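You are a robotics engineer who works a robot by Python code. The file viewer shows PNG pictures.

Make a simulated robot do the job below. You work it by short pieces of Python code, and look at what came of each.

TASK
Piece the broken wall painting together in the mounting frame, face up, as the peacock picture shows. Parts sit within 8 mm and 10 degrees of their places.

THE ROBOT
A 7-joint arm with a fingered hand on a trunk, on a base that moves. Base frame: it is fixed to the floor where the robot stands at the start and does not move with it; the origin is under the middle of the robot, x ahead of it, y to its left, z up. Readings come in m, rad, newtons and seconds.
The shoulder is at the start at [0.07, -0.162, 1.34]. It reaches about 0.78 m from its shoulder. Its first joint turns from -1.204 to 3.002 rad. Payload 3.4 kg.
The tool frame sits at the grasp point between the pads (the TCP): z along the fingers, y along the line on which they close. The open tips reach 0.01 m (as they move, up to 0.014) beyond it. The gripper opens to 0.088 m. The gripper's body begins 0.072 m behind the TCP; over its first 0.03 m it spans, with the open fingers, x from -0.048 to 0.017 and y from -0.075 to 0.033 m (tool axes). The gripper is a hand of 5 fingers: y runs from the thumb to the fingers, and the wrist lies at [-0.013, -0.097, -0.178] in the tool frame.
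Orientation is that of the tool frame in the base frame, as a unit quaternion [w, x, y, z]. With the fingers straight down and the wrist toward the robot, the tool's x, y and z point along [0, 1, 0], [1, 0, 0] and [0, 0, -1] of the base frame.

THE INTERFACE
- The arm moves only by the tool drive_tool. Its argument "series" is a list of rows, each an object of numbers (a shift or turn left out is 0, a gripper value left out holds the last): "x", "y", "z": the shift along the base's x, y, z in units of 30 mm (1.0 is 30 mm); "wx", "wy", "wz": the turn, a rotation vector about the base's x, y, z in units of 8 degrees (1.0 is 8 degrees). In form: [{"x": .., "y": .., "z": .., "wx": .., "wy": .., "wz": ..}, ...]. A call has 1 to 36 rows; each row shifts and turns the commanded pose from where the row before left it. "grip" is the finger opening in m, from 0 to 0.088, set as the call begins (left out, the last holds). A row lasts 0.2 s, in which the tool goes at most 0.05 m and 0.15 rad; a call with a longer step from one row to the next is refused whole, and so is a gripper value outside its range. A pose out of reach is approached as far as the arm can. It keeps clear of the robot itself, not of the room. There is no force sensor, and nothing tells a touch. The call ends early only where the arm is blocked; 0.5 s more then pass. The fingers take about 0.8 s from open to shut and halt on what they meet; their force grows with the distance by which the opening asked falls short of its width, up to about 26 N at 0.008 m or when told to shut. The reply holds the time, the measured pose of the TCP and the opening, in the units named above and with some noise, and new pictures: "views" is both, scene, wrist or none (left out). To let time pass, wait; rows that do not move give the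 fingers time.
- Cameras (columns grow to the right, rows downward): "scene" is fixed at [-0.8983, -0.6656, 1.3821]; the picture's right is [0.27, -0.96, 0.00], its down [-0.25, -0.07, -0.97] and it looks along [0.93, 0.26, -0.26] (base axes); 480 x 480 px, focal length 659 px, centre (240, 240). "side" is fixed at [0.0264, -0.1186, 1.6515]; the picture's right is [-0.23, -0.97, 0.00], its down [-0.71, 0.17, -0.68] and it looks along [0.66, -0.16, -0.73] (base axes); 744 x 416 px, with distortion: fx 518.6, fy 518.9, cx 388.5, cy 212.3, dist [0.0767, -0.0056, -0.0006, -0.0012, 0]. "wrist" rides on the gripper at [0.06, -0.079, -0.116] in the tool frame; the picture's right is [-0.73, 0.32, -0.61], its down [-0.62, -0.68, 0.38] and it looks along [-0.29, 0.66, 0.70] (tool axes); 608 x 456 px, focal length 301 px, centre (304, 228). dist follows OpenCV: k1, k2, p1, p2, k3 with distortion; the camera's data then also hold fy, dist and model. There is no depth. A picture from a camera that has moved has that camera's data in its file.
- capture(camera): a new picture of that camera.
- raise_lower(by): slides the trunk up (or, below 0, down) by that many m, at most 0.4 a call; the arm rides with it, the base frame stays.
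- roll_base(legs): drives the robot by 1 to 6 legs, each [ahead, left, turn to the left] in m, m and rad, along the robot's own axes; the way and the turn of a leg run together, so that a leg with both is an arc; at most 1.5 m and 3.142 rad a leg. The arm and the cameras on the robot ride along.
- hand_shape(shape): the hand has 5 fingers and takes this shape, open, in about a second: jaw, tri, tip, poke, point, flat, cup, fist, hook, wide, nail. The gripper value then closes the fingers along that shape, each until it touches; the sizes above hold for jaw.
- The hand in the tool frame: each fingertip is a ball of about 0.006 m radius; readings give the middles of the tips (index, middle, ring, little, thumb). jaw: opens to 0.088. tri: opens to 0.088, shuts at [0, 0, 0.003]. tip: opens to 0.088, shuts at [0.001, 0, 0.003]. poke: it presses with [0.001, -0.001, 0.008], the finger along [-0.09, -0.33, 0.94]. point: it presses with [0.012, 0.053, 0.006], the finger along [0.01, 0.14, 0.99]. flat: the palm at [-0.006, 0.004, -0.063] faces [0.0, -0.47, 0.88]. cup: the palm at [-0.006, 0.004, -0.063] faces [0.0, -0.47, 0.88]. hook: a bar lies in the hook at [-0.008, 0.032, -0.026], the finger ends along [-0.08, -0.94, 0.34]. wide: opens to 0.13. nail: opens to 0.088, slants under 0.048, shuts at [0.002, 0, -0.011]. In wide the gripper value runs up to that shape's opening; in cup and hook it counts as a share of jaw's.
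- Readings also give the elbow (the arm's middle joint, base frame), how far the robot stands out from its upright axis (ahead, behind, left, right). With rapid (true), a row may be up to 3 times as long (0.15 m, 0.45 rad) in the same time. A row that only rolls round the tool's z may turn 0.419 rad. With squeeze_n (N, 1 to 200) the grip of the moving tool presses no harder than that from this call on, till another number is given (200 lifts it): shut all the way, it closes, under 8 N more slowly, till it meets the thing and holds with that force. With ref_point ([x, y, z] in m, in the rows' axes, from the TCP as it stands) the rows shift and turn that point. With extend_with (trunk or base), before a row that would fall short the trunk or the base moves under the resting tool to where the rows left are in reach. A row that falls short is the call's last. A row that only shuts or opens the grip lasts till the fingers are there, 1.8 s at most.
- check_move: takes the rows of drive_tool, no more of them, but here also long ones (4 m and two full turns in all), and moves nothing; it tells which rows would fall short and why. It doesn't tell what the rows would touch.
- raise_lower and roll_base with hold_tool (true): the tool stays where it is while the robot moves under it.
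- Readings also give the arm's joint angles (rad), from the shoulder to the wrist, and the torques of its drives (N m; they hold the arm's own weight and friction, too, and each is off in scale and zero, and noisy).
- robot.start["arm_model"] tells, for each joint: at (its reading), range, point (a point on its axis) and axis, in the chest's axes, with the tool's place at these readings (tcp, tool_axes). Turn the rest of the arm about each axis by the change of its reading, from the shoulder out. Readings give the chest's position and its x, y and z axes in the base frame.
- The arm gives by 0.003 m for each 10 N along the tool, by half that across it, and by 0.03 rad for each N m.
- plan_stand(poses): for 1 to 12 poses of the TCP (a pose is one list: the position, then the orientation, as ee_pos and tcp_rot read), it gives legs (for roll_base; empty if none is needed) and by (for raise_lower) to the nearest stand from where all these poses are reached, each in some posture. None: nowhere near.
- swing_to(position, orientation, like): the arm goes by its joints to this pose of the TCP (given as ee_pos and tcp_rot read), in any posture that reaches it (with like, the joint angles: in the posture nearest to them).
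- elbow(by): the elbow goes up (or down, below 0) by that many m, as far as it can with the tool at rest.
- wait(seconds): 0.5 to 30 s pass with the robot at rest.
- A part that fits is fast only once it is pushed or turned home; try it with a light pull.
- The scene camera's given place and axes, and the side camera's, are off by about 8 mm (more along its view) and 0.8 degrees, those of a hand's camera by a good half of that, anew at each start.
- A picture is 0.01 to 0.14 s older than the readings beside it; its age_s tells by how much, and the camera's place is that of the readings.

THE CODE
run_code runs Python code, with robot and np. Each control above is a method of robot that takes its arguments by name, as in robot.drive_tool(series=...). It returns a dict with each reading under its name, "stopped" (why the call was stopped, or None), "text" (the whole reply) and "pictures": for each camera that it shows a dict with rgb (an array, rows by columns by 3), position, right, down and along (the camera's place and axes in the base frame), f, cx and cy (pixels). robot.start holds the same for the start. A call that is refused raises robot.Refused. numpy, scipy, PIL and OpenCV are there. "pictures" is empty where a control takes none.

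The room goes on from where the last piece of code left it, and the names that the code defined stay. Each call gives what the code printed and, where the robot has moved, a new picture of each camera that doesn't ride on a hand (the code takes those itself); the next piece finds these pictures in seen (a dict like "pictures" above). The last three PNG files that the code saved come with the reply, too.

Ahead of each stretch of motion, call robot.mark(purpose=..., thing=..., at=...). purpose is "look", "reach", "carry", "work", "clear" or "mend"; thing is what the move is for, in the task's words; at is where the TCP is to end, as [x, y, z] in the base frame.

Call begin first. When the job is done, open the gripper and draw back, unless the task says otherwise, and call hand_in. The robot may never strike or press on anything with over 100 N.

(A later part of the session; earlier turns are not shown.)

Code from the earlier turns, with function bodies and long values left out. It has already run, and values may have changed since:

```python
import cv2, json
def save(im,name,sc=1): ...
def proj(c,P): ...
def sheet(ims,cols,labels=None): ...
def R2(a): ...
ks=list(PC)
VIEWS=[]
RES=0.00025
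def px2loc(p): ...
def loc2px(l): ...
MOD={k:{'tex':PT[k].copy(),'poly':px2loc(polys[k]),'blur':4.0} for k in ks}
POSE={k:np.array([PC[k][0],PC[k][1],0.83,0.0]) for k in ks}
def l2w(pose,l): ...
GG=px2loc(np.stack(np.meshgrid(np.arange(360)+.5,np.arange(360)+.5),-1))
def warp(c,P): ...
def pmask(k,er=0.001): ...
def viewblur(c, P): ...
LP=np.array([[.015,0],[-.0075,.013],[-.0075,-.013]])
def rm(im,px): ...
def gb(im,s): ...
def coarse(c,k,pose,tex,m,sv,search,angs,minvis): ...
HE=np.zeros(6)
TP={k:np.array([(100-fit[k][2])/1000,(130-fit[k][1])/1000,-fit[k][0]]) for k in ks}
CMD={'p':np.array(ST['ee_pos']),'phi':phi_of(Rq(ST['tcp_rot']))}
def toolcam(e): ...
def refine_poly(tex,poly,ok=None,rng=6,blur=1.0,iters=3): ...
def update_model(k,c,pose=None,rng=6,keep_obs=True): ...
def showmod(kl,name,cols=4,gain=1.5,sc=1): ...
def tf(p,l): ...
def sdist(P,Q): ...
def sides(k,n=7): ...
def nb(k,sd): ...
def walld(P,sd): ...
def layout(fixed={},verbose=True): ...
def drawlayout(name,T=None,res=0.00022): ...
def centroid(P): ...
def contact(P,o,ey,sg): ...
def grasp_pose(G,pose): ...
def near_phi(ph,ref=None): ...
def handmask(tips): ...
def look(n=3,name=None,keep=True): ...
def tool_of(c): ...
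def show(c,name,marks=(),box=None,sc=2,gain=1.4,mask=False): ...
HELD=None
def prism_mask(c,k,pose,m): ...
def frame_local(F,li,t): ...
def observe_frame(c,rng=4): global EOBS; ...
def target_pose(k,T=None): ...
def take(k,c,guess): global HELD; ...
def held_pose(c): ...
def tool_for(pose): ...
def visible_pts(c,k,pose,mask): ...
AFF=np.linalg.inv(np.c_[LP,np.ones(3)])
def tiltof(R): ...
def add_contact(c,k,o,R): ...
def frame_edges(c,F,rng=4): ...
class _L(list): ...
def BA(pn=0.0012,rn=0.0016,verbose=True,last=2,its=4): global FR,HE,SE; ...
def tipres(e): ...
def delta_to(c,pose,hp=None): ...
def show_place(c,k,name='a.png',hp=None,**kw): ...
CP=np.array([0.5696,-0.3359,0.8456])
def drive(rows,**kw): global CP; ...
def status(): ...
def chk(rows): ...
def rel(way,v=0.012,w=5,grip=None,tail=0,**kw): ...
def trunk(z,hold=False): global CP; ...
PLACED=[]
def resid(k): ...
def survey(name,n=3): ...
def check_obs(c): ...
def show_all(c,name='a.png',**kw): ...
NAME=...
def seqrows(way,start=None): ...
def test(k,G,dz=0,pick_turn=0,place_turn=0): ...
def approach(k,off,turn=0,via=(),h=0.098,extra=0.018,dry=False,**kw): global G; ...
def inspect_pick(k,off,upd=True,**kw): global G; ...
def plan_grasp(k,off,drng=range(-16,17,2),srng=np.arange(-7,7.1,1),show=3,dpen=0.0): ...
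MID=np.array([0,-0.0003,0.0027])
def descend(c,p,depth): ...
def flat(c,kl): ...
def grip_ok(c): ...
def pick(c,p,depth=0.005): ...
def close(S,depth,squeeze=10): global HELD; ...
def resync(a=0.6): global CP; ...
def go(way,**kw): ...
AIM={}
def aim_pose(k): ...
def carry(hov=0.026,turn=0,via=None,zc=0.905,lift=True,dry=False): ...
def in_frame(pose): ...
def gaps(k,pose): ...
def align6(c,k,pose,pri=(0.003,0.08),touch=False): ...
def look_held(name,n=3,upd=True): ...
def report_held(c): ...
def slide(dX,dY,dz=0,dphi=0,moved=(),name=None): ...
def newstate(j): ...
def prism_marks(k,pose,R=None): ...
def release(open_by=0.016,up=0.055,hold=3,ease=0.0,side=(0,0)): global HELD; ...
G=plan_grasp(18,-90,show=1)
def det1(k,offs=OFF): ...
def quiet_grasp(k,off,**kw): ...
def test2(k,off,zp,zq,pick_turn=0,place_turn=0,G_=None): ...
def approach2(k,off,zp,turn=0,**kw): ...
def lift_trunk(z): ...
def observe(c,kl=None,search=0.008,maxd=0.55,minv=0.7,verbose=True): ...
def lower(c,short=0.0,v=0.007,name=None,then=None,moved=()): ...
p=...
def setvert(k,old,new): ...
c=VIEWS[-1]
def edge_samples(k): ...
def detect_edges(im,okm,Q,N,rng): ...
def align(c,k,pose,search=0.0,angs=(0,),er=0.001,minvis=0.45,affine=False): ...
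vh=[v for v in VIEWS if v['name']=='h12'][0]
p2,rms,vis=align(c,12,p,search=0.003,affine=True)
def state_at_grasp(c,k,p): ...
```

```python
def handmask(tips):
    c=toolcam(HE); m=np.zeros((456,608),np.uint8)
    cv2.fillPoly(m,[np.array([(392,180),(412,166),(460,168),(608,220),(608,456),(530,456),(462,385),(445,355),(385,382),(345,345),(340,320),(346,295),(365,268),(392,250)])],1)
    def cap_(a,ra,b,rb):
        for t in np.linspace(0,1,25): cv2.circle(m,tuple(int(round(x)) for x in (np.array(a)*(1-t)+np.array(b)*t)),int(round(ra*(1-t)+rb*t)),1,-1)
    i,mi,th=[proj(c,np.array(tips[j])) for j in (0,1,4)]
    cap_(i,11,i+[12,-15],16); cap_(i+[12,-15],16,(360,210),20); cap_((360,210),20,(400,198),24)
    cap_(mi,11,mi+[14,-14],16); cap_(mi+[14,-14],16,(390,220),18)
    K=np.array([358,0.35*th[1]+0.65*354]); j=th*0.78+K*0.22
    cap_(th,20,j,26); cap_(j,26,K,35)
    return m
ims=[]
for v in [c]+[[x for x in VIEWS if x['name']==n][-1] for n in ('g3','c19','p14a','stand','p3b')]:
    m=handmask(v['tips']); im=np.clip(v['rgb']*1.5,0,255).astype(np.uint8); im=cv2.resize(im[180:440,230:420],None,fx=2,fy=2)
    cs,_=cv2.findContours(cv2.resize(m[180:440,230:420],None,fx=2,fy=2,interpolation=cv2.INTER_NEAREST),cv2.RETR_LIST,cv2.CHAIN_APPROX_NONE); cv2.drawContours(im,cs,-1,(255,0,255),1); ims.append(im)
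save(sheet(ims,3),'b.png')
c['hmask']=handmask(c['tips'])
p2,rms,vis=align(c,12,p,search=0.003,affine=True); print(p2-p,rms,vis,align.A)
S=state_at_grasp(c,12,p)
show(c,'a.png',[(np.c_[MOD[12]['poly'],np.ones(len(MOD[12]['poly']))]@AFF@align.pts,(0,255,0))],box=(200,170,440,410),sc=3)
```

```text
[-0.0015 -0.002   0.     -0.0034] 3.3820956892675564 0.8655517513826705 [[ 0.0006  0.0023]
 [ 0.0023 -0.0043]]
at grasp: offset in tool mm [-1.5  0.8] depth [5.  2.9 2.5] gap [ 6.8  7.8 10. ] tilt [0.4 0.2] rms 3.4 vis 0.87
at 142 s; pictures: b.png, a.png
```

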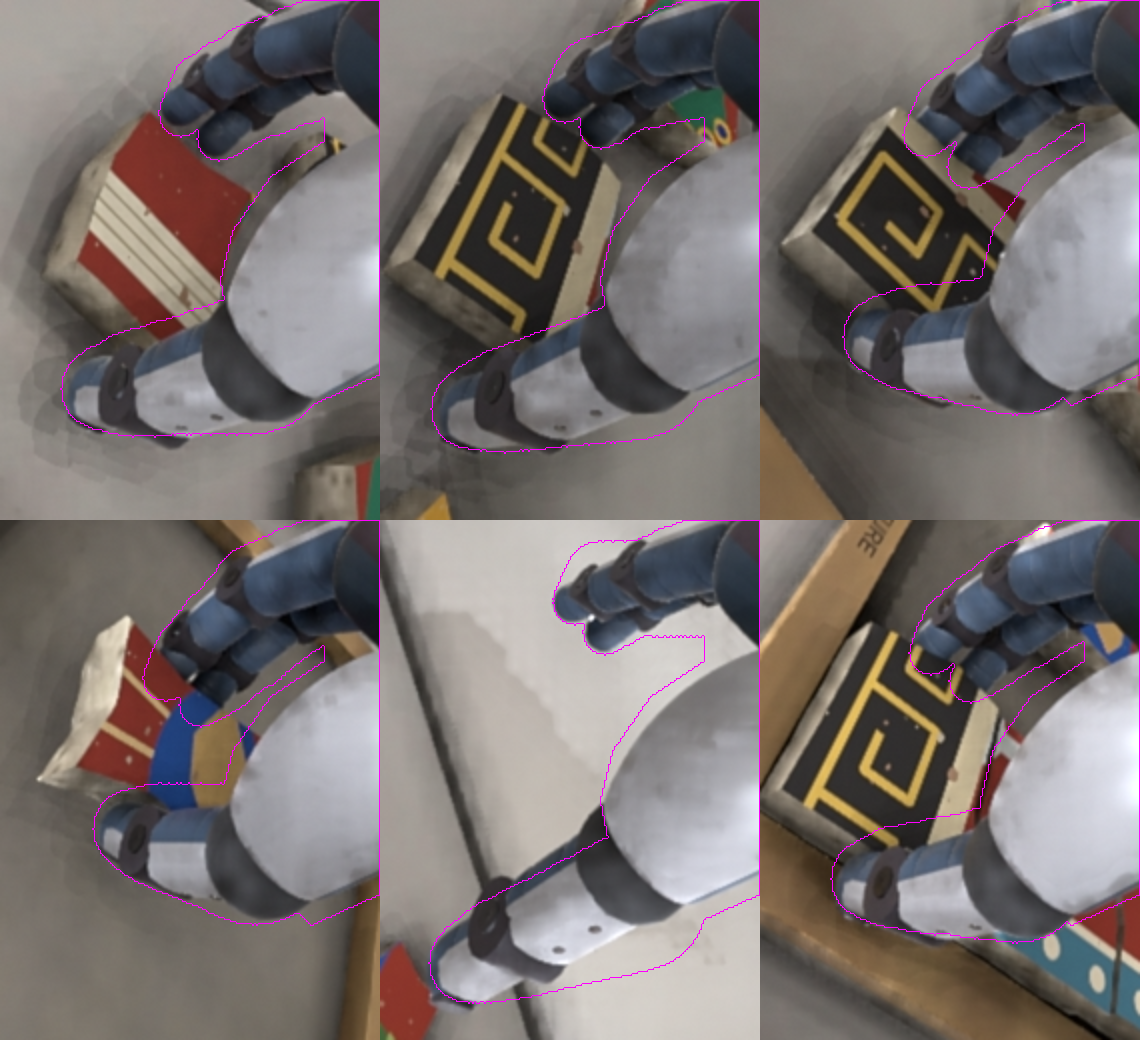

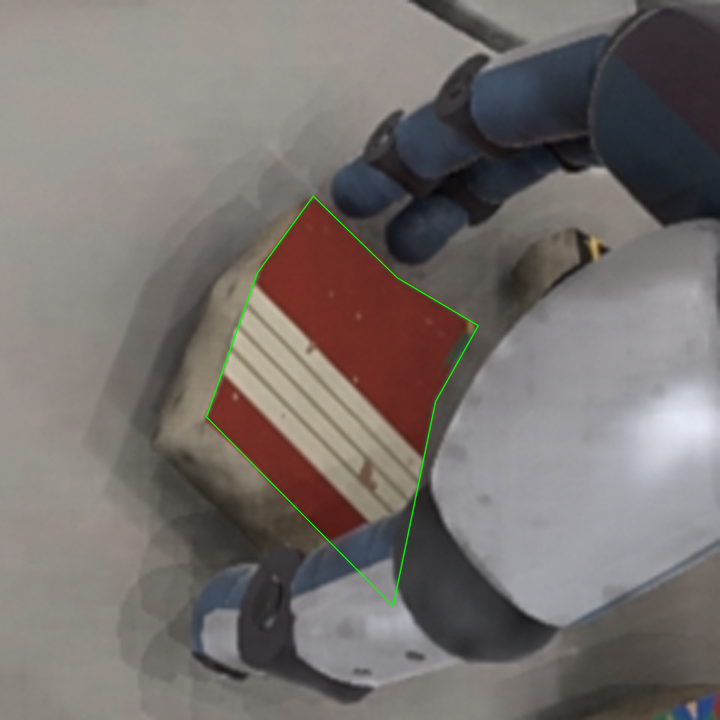

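```python
def handmask(tips):
    c=toolcam(HE); m=np.zeros((456,608),np.uint8)
    cv2.fillPoly(m,[np.array([(392,180),(412,166),(460,168),(608,220),(608,456),(530,456),(462,385),(445,355),(385,382),(345,345),(340,320),(346,295),(365,268),(392,250)])],1)
    def cap_(a,ra,b,rb):
        for t in np.linspace(0,1,25): cv2.circle(m,tuple(int(round(x)) for x in (np.array(a)*(1-t)+np.array(b)*t)),int(round(ra*(1-t)+rb*t)),1,-1)
    i,mi,th=[proj(c,np.array(tips[j])) for j in (0,1,4)]
    cap_(i,11,i+[12,-15],16); cap_(i+[12,-15],16,(360,210),20); cap_((360,210),20,(400,198),24)
    cap_(mi,11,mi+[14,-14],16); cap_(mi+[14,-14],16,(390,220),18)
    K=np.array([358,0.1*th[1]+0.9*356]); j=th*0.76+K*0.24+[0,2]
    cap_(th,20,j,28); cap_(j,28,K,35)
    return m
c=close(S,0.005)
if grip_ok(c):
    lift_trunk(1.445)
    if carry(0.026,lift=False,zc=0.925,turn=360):
        c=look_held('p12a'); show_place(c,12,'b.png',sc=1.5)
```

```text
trim {'z': -0.05048176690812142}
t 144.2 pos [0.8428, 0.028, 0.8385] e mm [ 1.2 -0.8  0.6] phi 66.5/66.2 tilt [0.18 0.31] grip 0.045 stopped None 
   q [1.129, 0.583, -2.094, 0.927, 2.4, -0.115, -0.759] elbow [0.698, -0.208, 1.2084] chest z 1.3361 tips [[0.0069, 0.0292, 0.0035], [-0.0069, 0.0278, 0.0036], [-0.0008, -0.0307, 0.0022]]
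c12 cam-ee mm [-2.5  0.5 -1.6]
held: shift in tool [-1.3  1.8  1.5] turn -0.2 depth [3.5 3.6 0.2] gap [-4.2 -4.7  2.6] tilt [ 0.2 -2. ] rms 3.9 vis 0.66
at 144 s; pictures: scene, side, a.png
```

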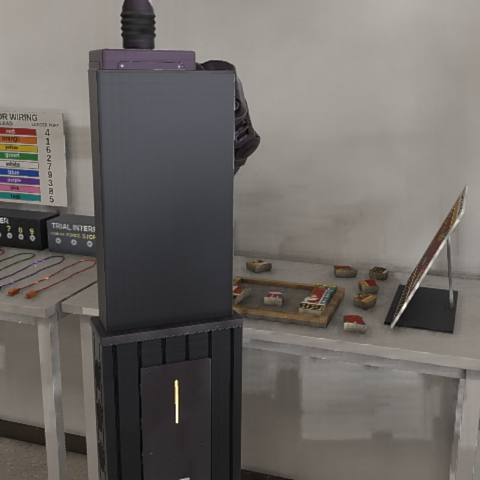

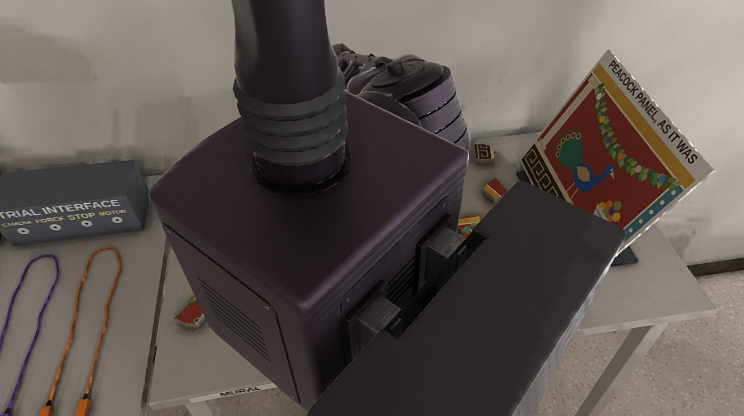

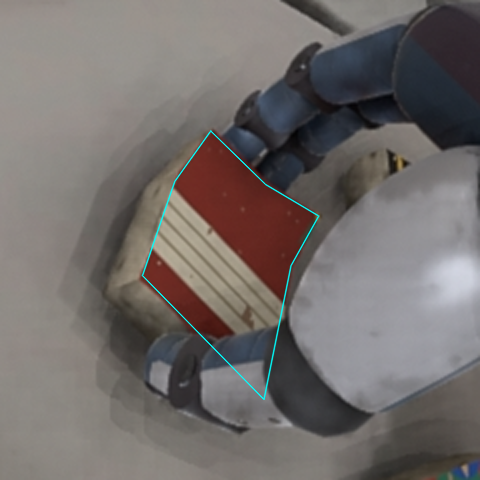

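```python
def thumbmask(tips):
    c=toolcam(HE); m=np.zeros((456,608),np.uint8)
    cv2.fillPoly(m,[np.array([(392,180),(412,166),(460,168),(608,220),(608,456),(530,456),(462,385),(445,355),(385,382),(345,345),(340,320),(346,295),(365,268),(392,250)])],1)
    def cap_(a,ra,b,rb):
        for t in np.linspace(0,1,25): cv2.circle(m,tuple(int(round(x)) for x in (np.array(a)*(1-t)+np.array(b)*t)),int(round(ra*(1-t)+rb*t)),1,-1)
    th=proj(c,np.array(tips[4])); K=np.array([358,0.1*th[1]+0.9*356]); j=th*0.76+K*0.24+[0,2]
    cap_(th,18,j,25); cap_(j,25,K,33); return m
_a6=align6
def align6(c,k,pose,**kw):
    tp,tR=tool_of(c)
    if np.linalg.norm(pose[:3]-tp)<0.02: c['handonly']=thumbmask(c['tips'])
    return _a6(c,k,pose,**kw)
def refit_held(c,**kw):
    k=HELD['k']; o,R,rms,vis=align6(c,k,held_pose(c),**kw); tips=(c['tips'][[0,1,4]]-o)@R
    print('o',np.round(o*1000,1),'depth',np.round(-tips[:,2]*1000,1),'gap',np.round(sdist(tips[:,:2],MOD[k]['poly'])*1000-6,1),'tilt',tiltof(R),'rms %.1f vis %.2f'%(rms,vis)); return o,R
print(S['o']*1000); S=state_at_grasp(S['c'],12,p); print(S['o']*1000)
o,R=refit_held(c); HELD['o'],HELD['R']=o,R
o,R=refit_held(c,touch=True); HELD['o'],HELD['R']=o,R; print(grip_ok(c))
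```

```text
[-3.1107 -1.1341 -0.6201]
at grasp: offset in tool mm [-1.4  0.8] depth [5.  2.9 2.5] gap [ 6.8  7.8 10. ] tilt [0.4 0.2] rms 3.4 vis 0.87
[-3.0999 -1.1435 -0.6376]
o [-3.9  0.1  0. ] depth [4.1 4.2 1.5] gap [-3.6 -4.1  2. ] tilt [ 0.1 -1.3] rms 4.6 vis 0.81
o [-2.8 -1.2 -1.9] depth [5.6 5.6 3.9] gap [-2.1 -3.   0.4] tilt [-0.4 -0.3] rms 4.6 vis 0.81
True
at 144 s; pictures: none, as the robot has not moved
```

```python
import inspect
print(status())
print(CMD, HELD.keys() if HELD else None, AIM)
```

```text
t 144.2 pos [0.8428, 0.028, 0.8385] e mm [ 1.2 -0.8  0.6] phi 66.5/66.2 tilt [0.18 0.31] grip 0.045 stopped None 
   q [1.129, 0.583, -2.094, 0.927, 2.4, -0.115, -0.759] elbow [0.698, -0.208, 1.2084] chest z 1.3361 tips [[0.0069, 0.0292, 0.0035], [-0.0069, 0.0278, 0.0036], [-0.0008, -0.0307, 0.0022]]
None
{'p': array([ 0.5699, -0.3371,  0.8452]), 'phi': np.float64(66.17008403175754)} dict_keys(['k', 'o', 'R']) {20: (-2.5, 0, 0), 18: (1.0, -0.2, 0), 3: (-0.1, 0.1, 0), 5: (2.2, 0.3, 0), 12: (-0.5, 0.2, 0)}
at 144 s; pictures: none, as the robot has not moved
```

```python
tg,ph=tool_for(aim_pose(12)); print(tg,ph,near_phi(ph))
```

```text
[ 0.6265 -0.2379  0.8505] 276.75557590142904 -83.24442409857096
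at 144 s; pictures: none, as the robot has not moved
```

```python
lift_trunk(1.445)
print(carry(0.026,lift=False,zc=0.925,turn=360,dry=True))
```

```text
t 146.1 pos [0.8417, 0.0276, 0.9468] e mm [ 0.1 -1.2  0. ] phi 66.5/66.2 tilt [0.18 0.31] grip 0.045 stopped None 
   q [1.124, 0.581, -2.086, 0.922, 2.391, -0.119, -0.757] elbow [0.6959, -0.2075, 1.316] chest z 1.4445 tips [[0.0069, 0.0292, 0.0035], [-0.0069, 0.0278, 0.0036], [-0.0008, -0.0307, 0.0022]]
True
at 146 s; pictures: scene, side
```

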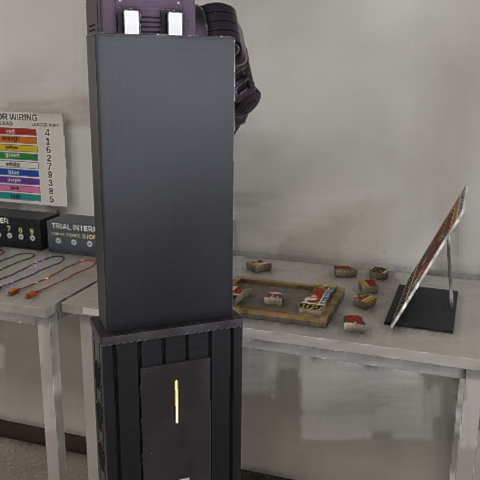

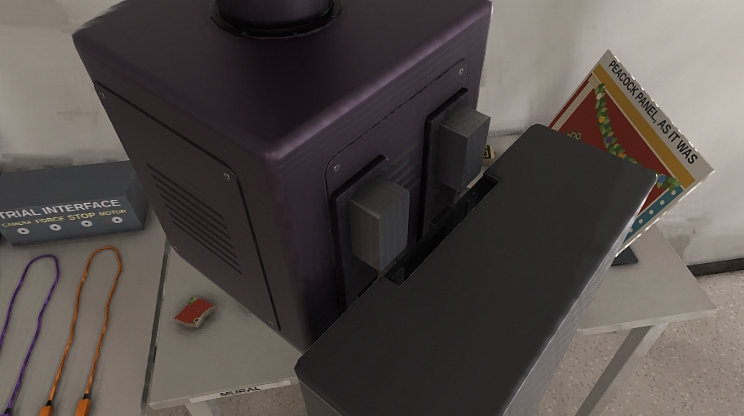

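```python
if carry(0.026,lift=False,zc=0.925,turn=360):
    c=look_held('p12a'); show_place(c,12)
```

```text
t 154.1 pos [0.6268, -0.2387, 0.8769] e mm [ 0.3 -0.8  0.4] phi -83.5/276.8 tilt [-0.34 -0.13] grip 0.0443 stopped None 
   q [0.969, 0.654, -2.358, 1.585, 1.038, -1.182, -2.763] elbow [0.6788, -0.2509, 1.2818] chest z 1.445 tips [[0.0068, 0.0294, 0.0032], [-0.0081, 0.0277, 0.0048], [-0.0005, -0.029, 0.0021]]
p12a cam-ee mm [-1.  -1.9 -1. ]
BA rms 0.37 HE [-5.1 -4.7 -0.6 -6.6  1.9 -5.9] z [0.8405 0.8525] FR [ 0.596  -0.34   -0.051   0.0988  0.1286  0.0166  0.841 ] contact [-1.3 -1.2  0.3]
   p12a mm [-0.2  0.4 -0.8] mrad [ 0.1 -0.4  0.8] pieces [8, 9, 10, 19, 20] edges 36
in hand: moved [-0.5 -0.1  0.1] tilt [0.4 0.5] rms 5.4 vis 0.78 depth [4.6 6.3 4. ] gap [-1.7 -3.  -1.3]
held piece: offset from place X,Y [-1.1 -0.9] yaw 0.0 above seat 24.7 world tilt [ 0.6 -0.4] gaps {5: 1.3, 'left': 2.2}
at 154 s; pictures: scene, side, a.png
```

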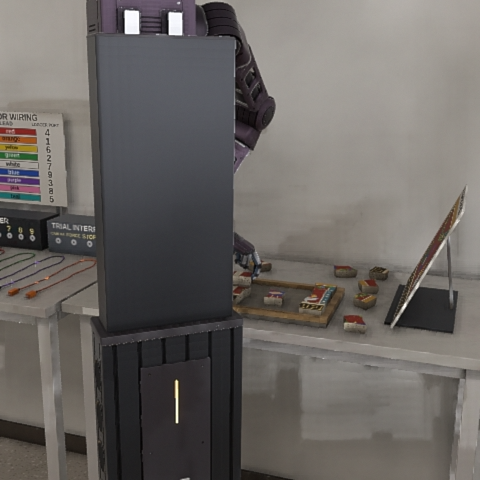

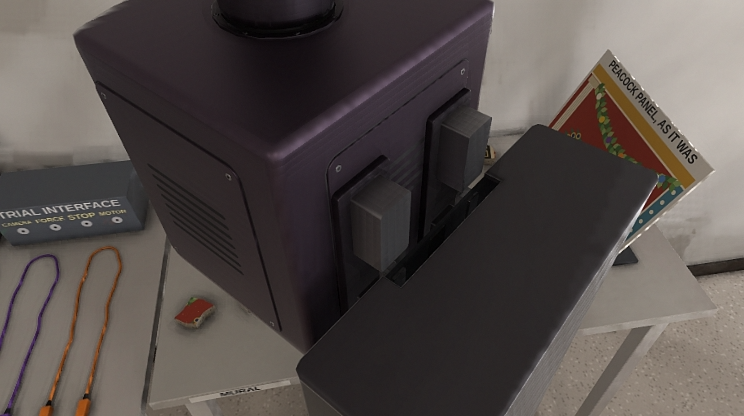

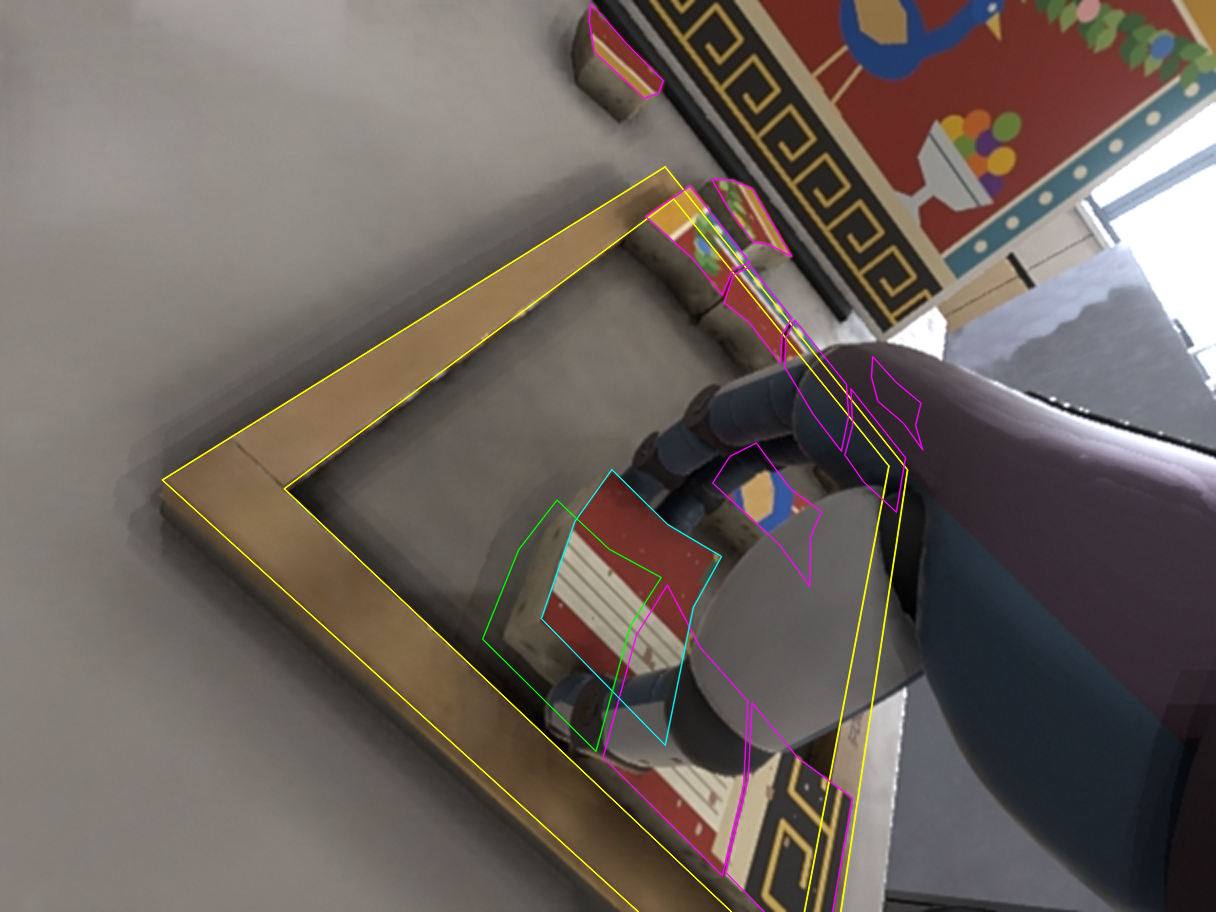

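```python
c=lower(c,0.0005); show_place(c,12)
```

```text
lower [  0.6   1.1 -24.2] -0.0 aimed gaps {5: 2.1, 'left': 1.0}
t 155.6 pos [0.6274, -0.2379, 0.8532] e mm [ 0.1 -0.6  0.6] phi -83.5/276.7 tilt [-0.34 -0.13] grip 0.0443 stopped None 
   q [0.908, 0.606, -2.342, 1.464, 1.054, -1.138, -2.801] elbow [0.6701, -0.2427, 1.2657] chest z 1.445 tips [[0.0068, 0.0294, 0.0032], [-0.0081, 0.0277, 0.0048], [-0.0005, -0.029, 0.0021]]
p12b cam-ee mm [-1.9 -1.2 -0.8]
BA rms 0.37 HE [-5.1 -4.7 -0.6 -6.6  2.  -5.9] z [0.8406 0.8525] FR [ 0.596  -0.34   -0.0509  0.0988  0.1286  0.0166  0.8411] contact [-1.3 -1.2  0.3]
   p12b mm [ 0.9  0.3 -1. ] mrad [-0.4  0.6 -0.1] pieces [8, 19, 20] edges 30
in hand: moved [ 0.  -0.  -0.1] tilt [0.5 0.5] rms 5.4 vis 0.79 depth [4.6 6.4 4.1] gap [-1.7 -3.  -1.3]
held piece: offset from place X,Y [-0.1  0.1] yaw -0.1 above seat 1.0 world tilt [ 0.8 -0.4] gaps {5: 2.6, 'left': 1.0}
at 156 s; pictures: scene, side, a.png
```

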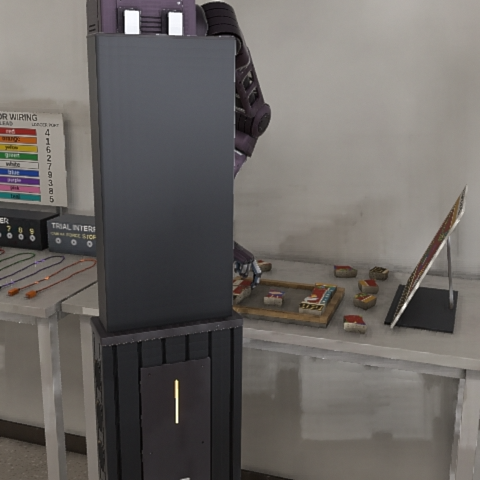

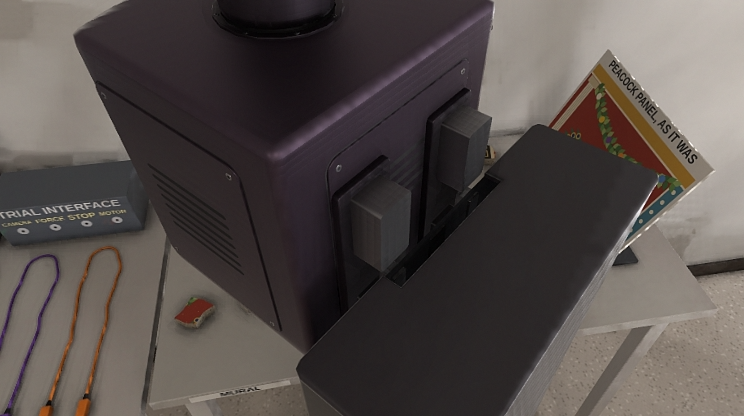

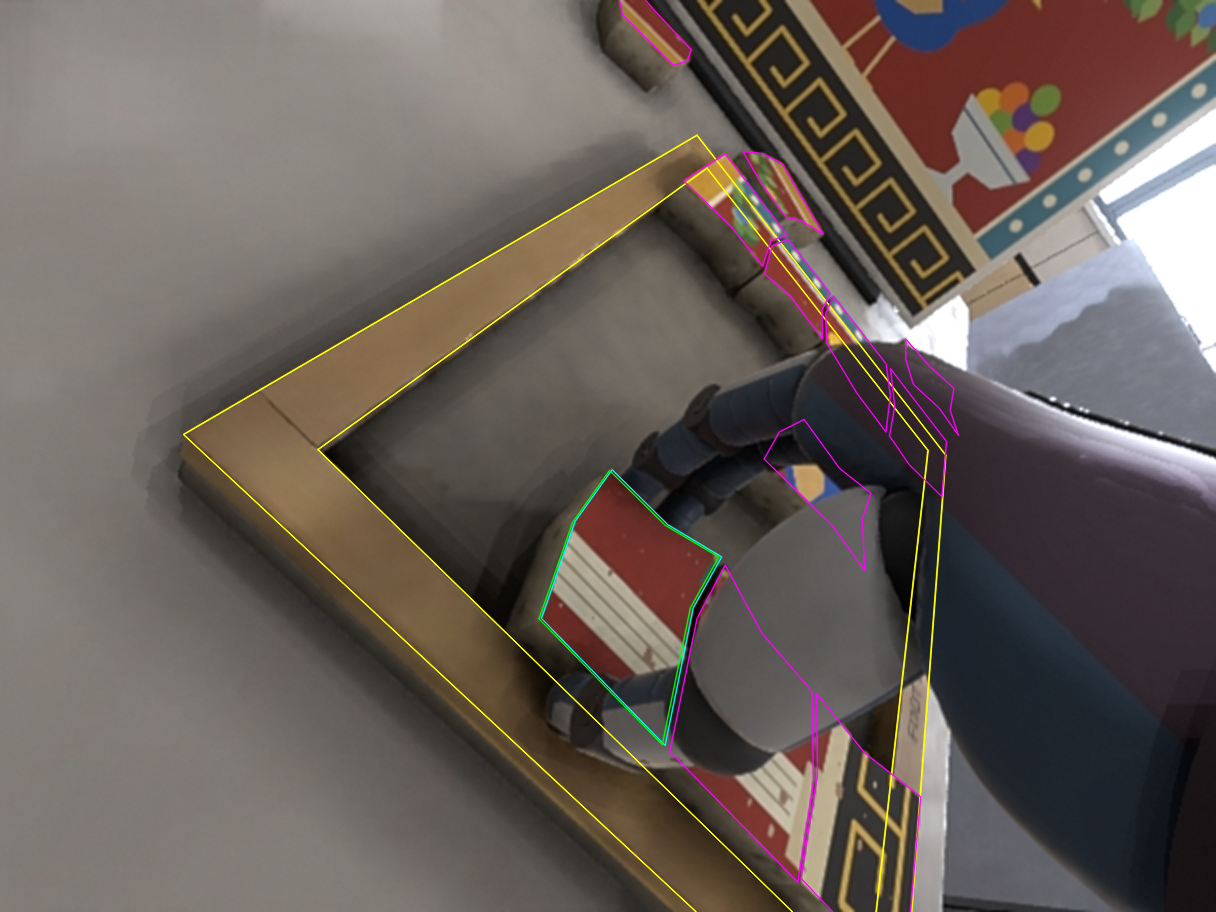

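```python
c=release(ease=0.0003,up=0.05); show_all(c)
for k in ks:
    if k not in PLACED: print(k,np.round(POSE[k],3))
for t in (0,-360):
    for zp in (1.36,1.40,1.44):
        test2(4,-90,zp,1.44,t,360)
for t in (0,-360):
    for pt in (0,360):
        test2(9,180,1.35,1.35,t,pt)
```

```text
t 158.0 pos [0.6276, -0.2374, 0.9026] e mm [ 0.1 -0.1  0. ] phi -83.3/276.7 tilt [-0.34 -0.02] grip 0.0603 stopped None 
   q [1.033, 0.707, -2.356, 1.705, 1.033, -1.241, -2.742] elbow [0.6896, -0.2581, 1.3002] chest z 1.445 tips [[0.0076, 0.036, 0.0041], [-0.0083, 0.0359, 0.0039], [0.0005, -0.0369, 0.0021]]
r12 cam-ee mm [-0.8 -0.3 -0.4]
BA rms 0.37 HE [-5.1 -4.7 -0.6 -6.6  2.  -5.8] z [0.8406 0.8525] FR [ 0.596  -0.34   -0.0509  0.0989  0.1286  0.0166  0.8411] contact [-1.3 -1.1  0.4]
   r12 mm [ 0.3  0.3 -0.8] mrad [-0.6 -0.7  0.7] pieces [8, 9, 10, 12, 19, 20] edges 31
placed: {14: (0.1, -0.9, 0.4), 19: (0.1, 0.2, -1.2), 8: (0.9, -0.9, -0.4), 20: (1.3, 1.9, 1.1), 18: (1.1, 0.1, 0.8), 3: (-0.0, -0.6, 0.1), 5: (-0.9, 0.9, 0.0), 12: (-0.1, 0.9, 0.4)}
  piece 12 dz mm 0.0 tilt [-0.  -0.3] rms 1.7 vis 0.93
gaps {5: 2.5, 'left': 0.5}
1 [ 0.934  0.057  0.841 -0.002]
2 [ 0.928 -0.045  0.841 -0.006]
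4 [ 0.857 -0.225  0.841  0.001]
6 [ 0.879 -0.467  0.841  0.011]
7 [ 0.893 -0.564  0.841 -0.004]
9 [ 0.77  -0.548  0.841  0.002]
10 [ 0.646 -0.543  0.841 -0.003]
11 [ 0.492 -0.541  0.841  0.004]
13 [ 0.715 -0.09   0.841  0.001]
15 [ 0.614 -0.088  0.841 -0.001]
16 [ 0.61  -0.004  0.841 -0.002]
17 [ 0.598  0.098  0.841 -0.003]
4 trunk 1.36 1.44 phi 277 -> 404 -> 624 would fall short: row 1, 2, 3, 4 (row 1: joint 3, 7 at its end (1 is at the shoulder); short by 0.194 m and 1.641 rad; another posture of the arm reac
4 trunk 1.4 1.44 phi 277 -> 404 -> 624 would fall short: row 1, 2, 3, 4 (row 1: joint 3, 7 at its end (1 is at the shoulder); short by 0.181 m and 1.641 rad; another posture of the arm reac
4 trunk 1.44 1.44 phi 277 -> 404 -> 624 would fall short: row 1, 2, 3, 4 (row 1: joint 3, 7 at its end (1 is at the shoulder); short by 0.173 m and 1.641 rad; another posture of the arm reac
4 trunk 1.36 1.44 phi 277 -> 44 -> 264 every row is in reach
4 trunk 1.4 1.44 phi 277 -> 44 -> 264 every row is in reach
4 trunk 1.44 1.44 phi 277 -> 44 -> 264 every row is in reach
9 trunk 1.35 1.35 phi 277 -> 284 -> 171 would fall short: row 1, 2, 3, 4, 5 (row 1: joint 3, 7 at its end (1 is at the shoulder); short by 0.2 m and 0.07 rad; another posture of the arm reac
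9 trunk 1.35 1.35 phi 277 -> 284 -> 531 would fall short: row 1, 2, 3, 4, 5, 6 (row 1: joint 3, 7 at its end (1 is at the shoulder); short by 0.2 m and 0.07 rad; another posture of the arm r
9 trunk 1.35 1.35 phi 277 -> -76 -> -189 would fall short: row 4, 5, 6 (row 4: joint 6, 7 at its end (1 is at the shoulder); short by 0.005 m and 0.035 rad; another posture of the arm reaches
9 trunk 1.35 1.35 phi 277 -> -76 -> 171 every row is in reach
at 158 s; pictures: scene, side, a.png
```

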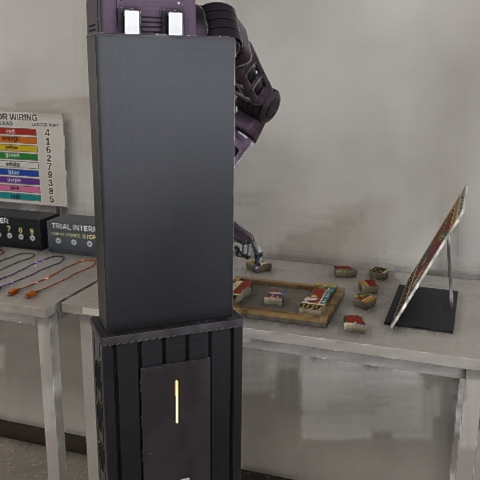

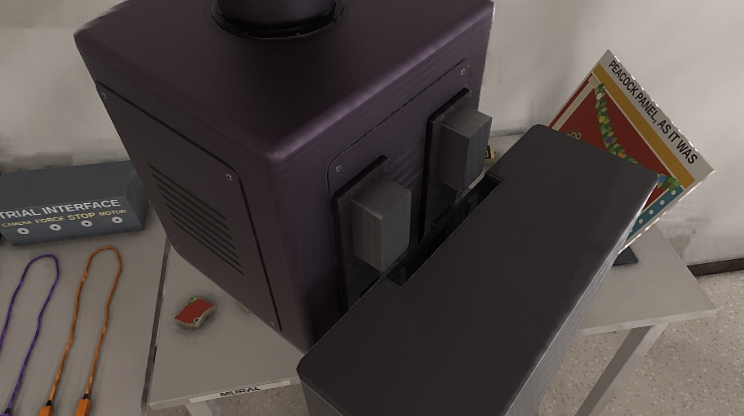

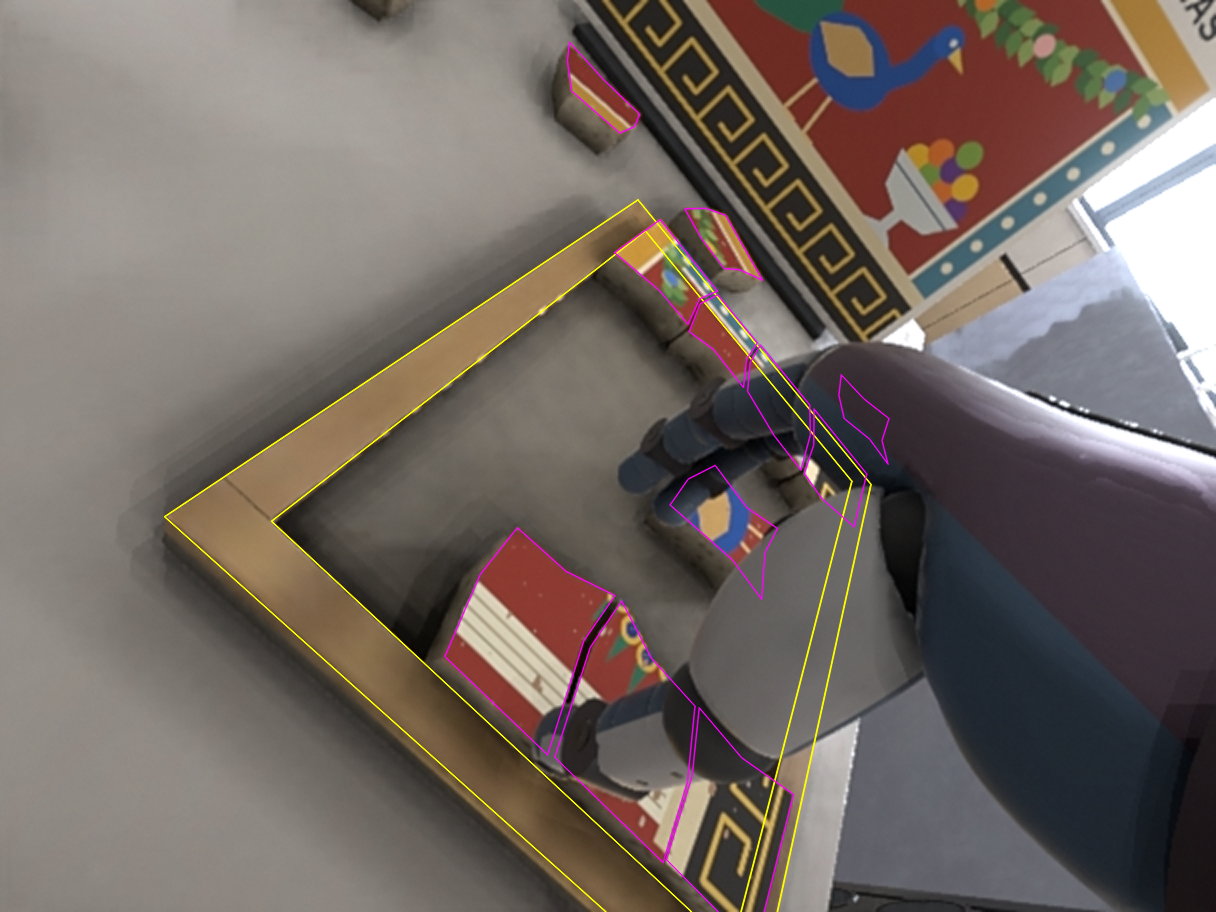

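```python
for off in (-90,90):
    g=plan_grasp(4,off,show=2)
for zp in (1.30,1.36,1.40,1.44):
    test2(4,90,zp,1.44,0,0)
layout()
```

```text
cost 0.80 d -2 s -1 width 47.4 (-11, 1, 2) 0.1
cost 0.84 d -4 s 1 width 47.6 (-9, 3, 4) -0.2
cost 0.01 d 0 s 0 width 47.2 (0, 0, -1) -0.1
cost 0.12 d 0 s -1 width 47.2 (0, 0, -1) -0.1
4 trunk 1.3 1.44 phi 277 -> 227 -> 87 would fall short: row 1, 2, 3, 4 (row 1: joint 7 at its end (1 is at the shoulder); short by 0.14 m and 0.419 rad; another posture of the arm reaches 
4 trunk 1.36 1.44 phi 277 -> 227 -> 87 would fall short: row 1, 2, 3, 4 (row 1: joint 7 at its end (1 is at the shoulder); short by 0.135 m and 0.454 rad; another posture of the arm reaches
4 trunk 1.4 1.44 phi 277 -> 227 -> 87 would fall short: row 1, 2, 3, 4 (row 1: joint 7 at its end (1 is at the shoulder); short by 0.134 m and 0.489 rad; another posture of the arm reaches
4 trunk 1.44 1.44 phi 277 -> 227 -> 87 would fall short: row 1, 2, 3, 4 (row 1: joint 7 at its end (1 is at the shoulder); short by 0.135 m and 0.506 rad; another posture of the arm reaches
gap [2.3594 1.7343] rms 0.45335894272752625
at 158 s; pictures: scene, side
```

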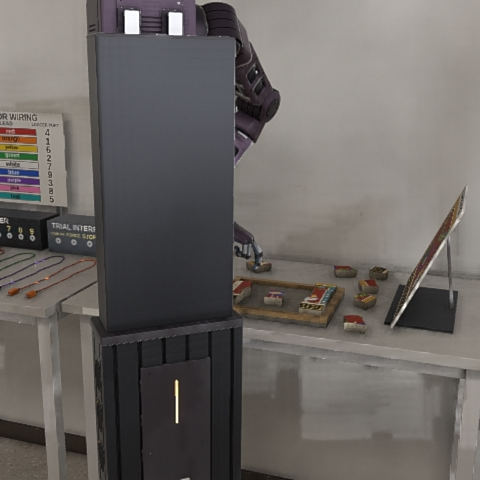

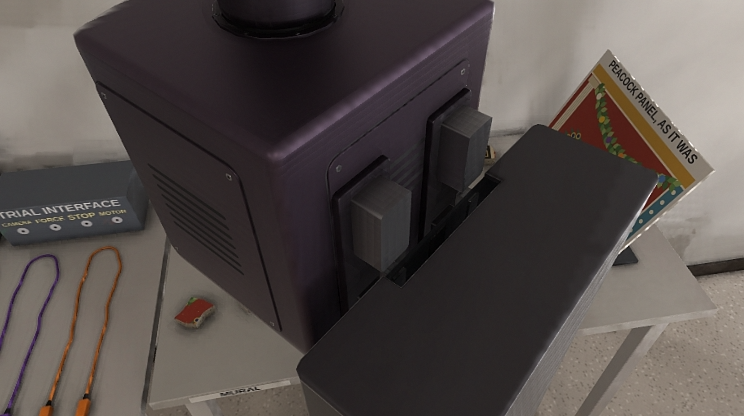

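```python
if approach2(4,-90,1.39,turn=-360):
    c,p=inspect_pick(4,-90)
```

```text
cost 0.80 d -2 s -1 width 47.4 (-11, 1, 2) 0.1
t 165.1 pos [0.8563, -0.2258, 0.992] e mm [-0.6 -0.4 -1.6] phi 44.6/44.6 tilt [-0.02  0.26] grip 0.0657 stopped None 
   q [1.239, 1.237, -2.234, 1.415, 2.33, 0.077, -0.651] elbow [0.6795, -0.3921, 1.3869] chest z 1.4428 tips [[0.007, 0.0386, 0.0032], [-0.0077, 0.0386, 0.0038], [0.0002, -0.0401, 0.0025]]
t 166.3 pos [0.8569, -0.2262, 0.9396] e mm [ 0.4 -0.6 -0.2] phi 44.6/44.6 tilt [0.09 0.21] grip 0.0657 stopped None 
   q [1.23, 1.241, -2.218, 1.415, 2.358, 0.072, -0.686] elbow [0.6773, -0.394, 1.3315] chest z 1.3906 tips [[0.007, 0.0386, 0.0032], [-0.0077, 0.0386, 0.0038], [0.0002, -0.0401, 0.0025]]
h4 cam-ee mm [-0.7  1.1  0.4]
BA rms 0.37 HE [-5.1 -4.7 -0.6 -6.6  1.9 -5.9] z [0.8406 0.8525] FR [ 0.5959 -0.34   -0.0509  0.0988  0.1286  0.0166  0.8411] contact [-1.3 -1.2  0.3]
   h4 mm [2.1 0.8 0.2] mrad [-0.1  0.8  0.7] pieces [1, 2, 4] edges 0
placed: {14: (0.1, -0.9, 0.4), 19: (0.1, 0.2, -1.2), 8: (0.9, -0.8, -0.4), 20: (1.3, 2.0, 1.1), 18: (1.1, 0.1, 0.8), 3: (0.0, -0.6, 0.1), 5: (-0.8, 0.9, 0.0), 12: (-0.1, 0.9, 0.4)}
vis 1.0 rms 2.678189995439002
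cost 0.81 d -2 s 0 width 47.4 (-12, 1, 2) 0.2
cost 0.84 d -2 s -1 width 47.2 (-12, 1, 2) -0.0
clearance to others mm 121.6 to itself [8.6 9.  8.9]
at 166 s; pictures: scene, side, a.png, b.png
```

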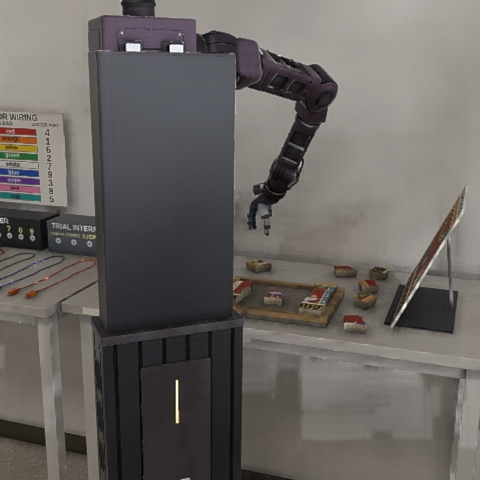

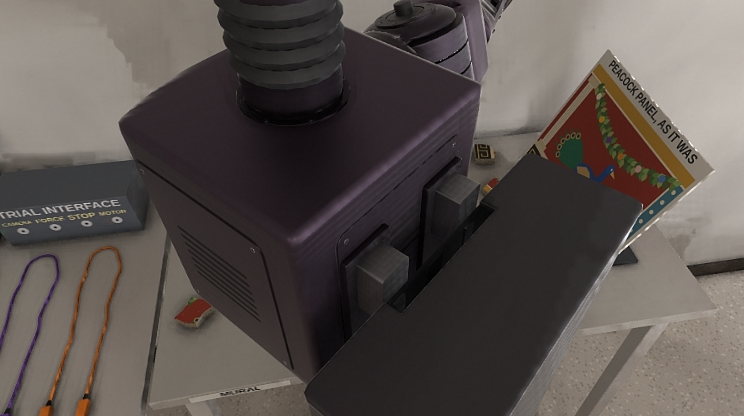

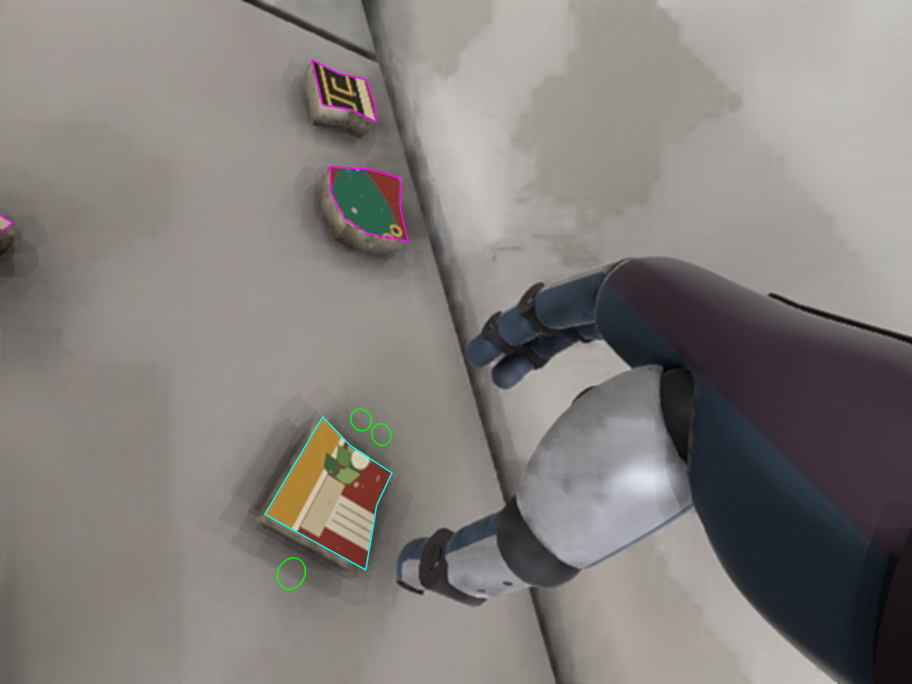

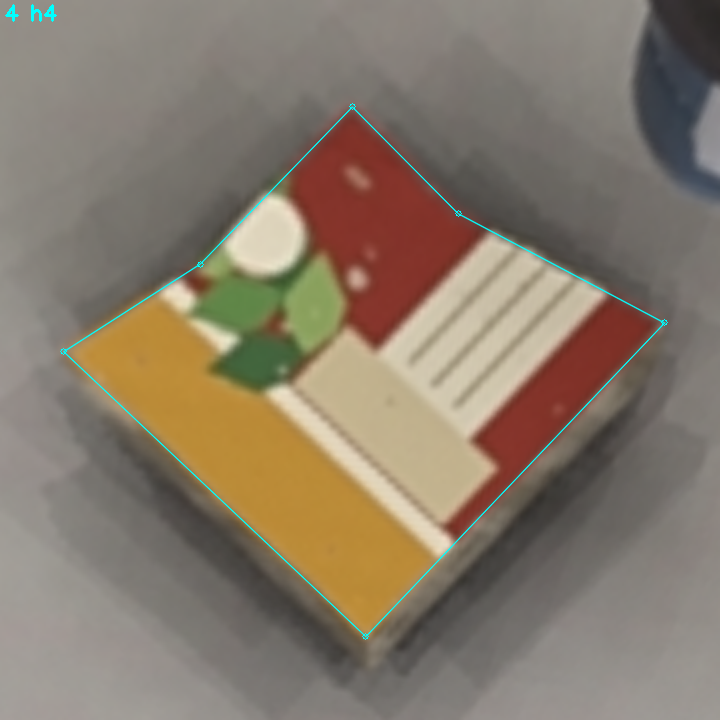

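```python
ok=pick(c,p,0.0048); print(ok)
print(gaps(4,target_pose(4)))
```

```text
descend [-0.0023  0.0004 -0.1011] 0.22888136512727897
t 169.0 pos [0.8538, -0.2254, 0.84] e mm [-0.7  0.2  1.4] phi 44.6/44.9 tilt [-0.02  0.26] grip 0.0657 stopped None 
   q [0.367, 0.956, -1.079, 0.949, 2.143, -0.175, -0.937] elbow [0.629, -0.3741, 1.2136] chest z 1.3905 tips [[0.007, 0.0386, 0.0032], [-0.0077, 0.0386, 0.0038], [0.0002, -0.0401, 0.0025]]
g4 cam-ee mm [ 0.6  2.5 -2.7]
at grasp: offset in tool mm [-1.3  0.8] depth [5.1 5.7 4.7] gap [ 8.   8.6 10.8] tilt [-0.   0.2] rms 4.4 vis 0.81
t 171.4 pos [0.8537, -0.2253, 0.8398] e mm [-0.8  0.3  1.2] phi 44.6/44.9 tilt [-0.02  0.26] grip 0.0424 stopped None 
   q [0.367, 0.956, -1.079, 0.948, 2.143, -0.176, -0.939] elbow [0.6282, -0.3724, 1.2129] chest z 1.3905 tips [[0.0072, 0.0277, 0.0029], [-0.0074, 0.0273, 0.0022], [0.0012, -0.029, 0.0018]]
c4 cam-ee mm [ 0.7  2.4 -2.6]
held: shift in tool [ 0.  -0.5 -0.1] turn 0.5 depth [5.  4.3 4. ] gap [-2.4 -2.2 -0.8] tilt [0.  0.1] rms 6.3 vis 0.75
True
{12: 2.1, 'top': 1.7, 'left': 1.4}
at 171 s; pictures: scene, side, a.png
```

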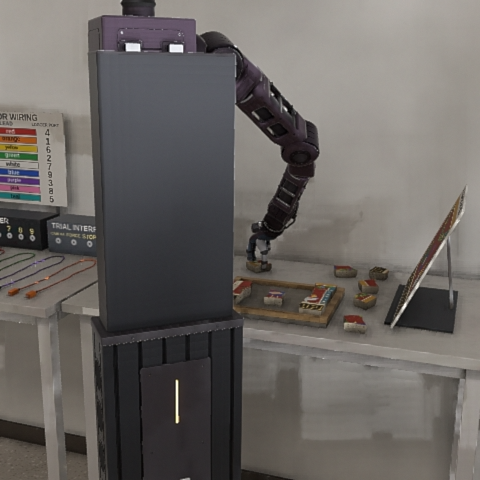

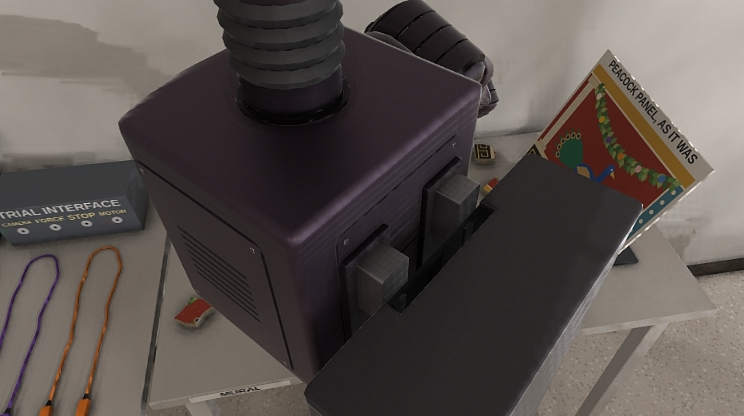

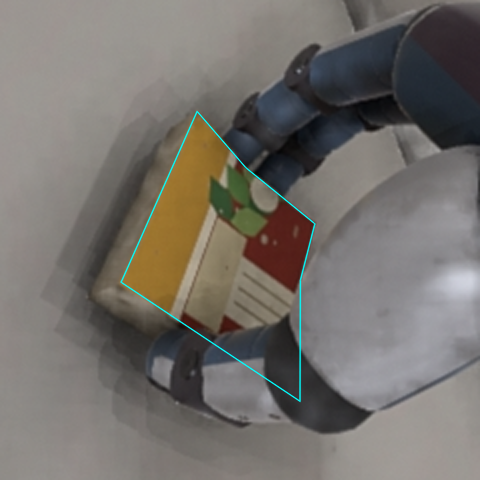

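```python
AIM[4]=(0.2,0.2,0)
lift_trunk(1.445)
tg,ph=tool_for(aim_pose(4)); print(ph,near_phi(ph))
turn=360 if near_phi(ph)<0 else 0
if carry(0.026,lift=False,zc=0.915,turn=turn):
    c=look_held('p4a'); show_place(c,4)
```

```text
t 172.7 pos [0.8548, -0.2247, 0.8934] e mm [0.3 0.9 0.3] phi 44.6/44.9 tilt [-0.02  0.26] grip 0.0424 stopped None 
   q [0.36, 0.946, -1.058, 0.934, 2.145, -0.185, -0.956] elbow [0.6278, -0.3689, 1.266] chest z 1.4463 tips [[0.0072, 0.0277, 0.0029], [-0.0074, 0.0273, 0.0022], [0.0, -0.0278, 0.0032]]
265.43121618568625 -94.56878381431375
too long 37
at 173 s; pictures: scene, side
```

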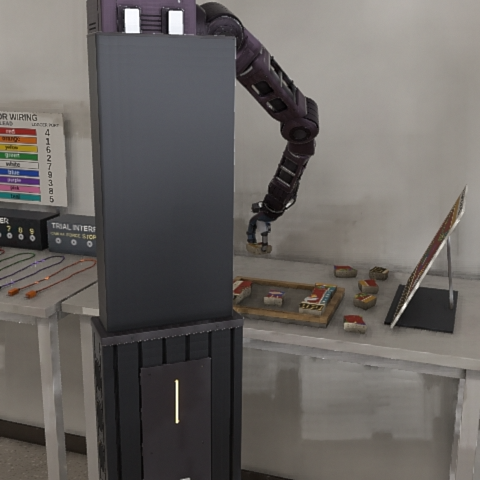

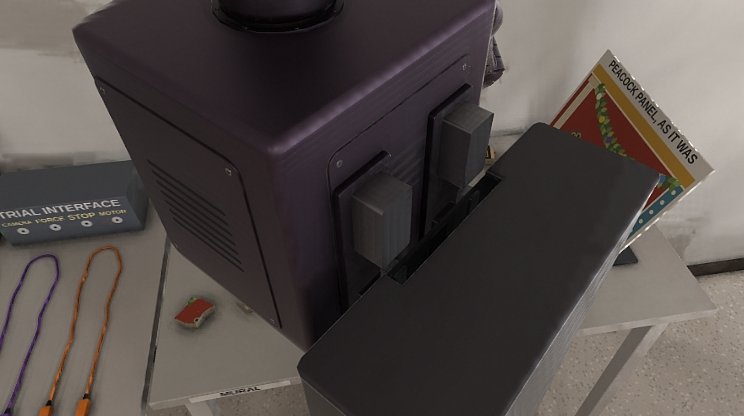

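```python
def carry(hov=0.026,turn=0,via=None,zc=0.905,lift=True,dry=False,lag=0):
    k=HELD['k']; tg,ph=tool_for(aim_pose(k)); ph=near_phi(ph)+turn
    if not dry: robot.mark(purpose='carry',thing=NAME[k],at=[float(x) for x in tg])
    way=[(CP[0],CP[1],CP[2]+0.035,CMD['phi'])] if lift else []
    way+=list(via) if via is not None else [((CP[0]+tg[0])/2,(CP[1]+tg[1])/2,zc,(CMD['phi']+ph)/2)]
    way+=[(tg[0],tg[1],tg[2]+hov+0.015,ph-lag*np.sign(ph-CMD['phi'])),(tg[0],tg[1],tg[2]+hov,ph)]
    return go(way,dry=dry)
if carry(0.026,lift=False,zc=0.915,turn=360,lag=12):
    c=look_held('p4a'); show_place(c,4)
```

```text
t 179.8 pos [0.6743, -0.2403, 0.8768] e mm [-1.2  0.2  0.5] phi -95.0/265.4 tilt [-0.24 -0.33] grip 0.0414 stopped None 
   q [0.908, 0.73, -2.133, 1.382, 1.18, -1.206, -2.957] elbow [0.6765, -0.2721, 1.2829] chest z 1.4455 tips [[0.008, 0.0287, 0.0026], [-0.008, 0.0261, 0.0041], [0.0006, -0.0276, 0.0018]]
p4a cam-ee mm [-1.4 -0.8 -1.2]
BA rms 0.37 HE [-5.1 -4.7 -0.6 -6.5  2.  -5.8] z [0.8406 0.8526] FR [ 0.5959 -0.3401 -0.0509  0.0989  0.1285  0.0166  0.8411] contact [-1.2 -1.1  0.4]
   p4a mm [ 1.1  0.8 -0.6] mrad [-1.1  0.   0.4] pieces [5, 8, 9, 10, 19, 20] edges 18
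in hand: moved [ 0.3 -0.1  0.4] tilt [-1.4  1.3] rms 9.7 vis 0.74 depth [4.  5.2 4.3] gap [-1.6 -3.  -2.3]
held piece: offset from place X,Y [-0.2  0.8] yaw -1.4 above seat 24.8 world tilt [-1.2 -0.9] gaps {12: 1.4, 'top': 1.5, 'left': -0.1}
at 180 s; pictures: scene, side, a.png
```

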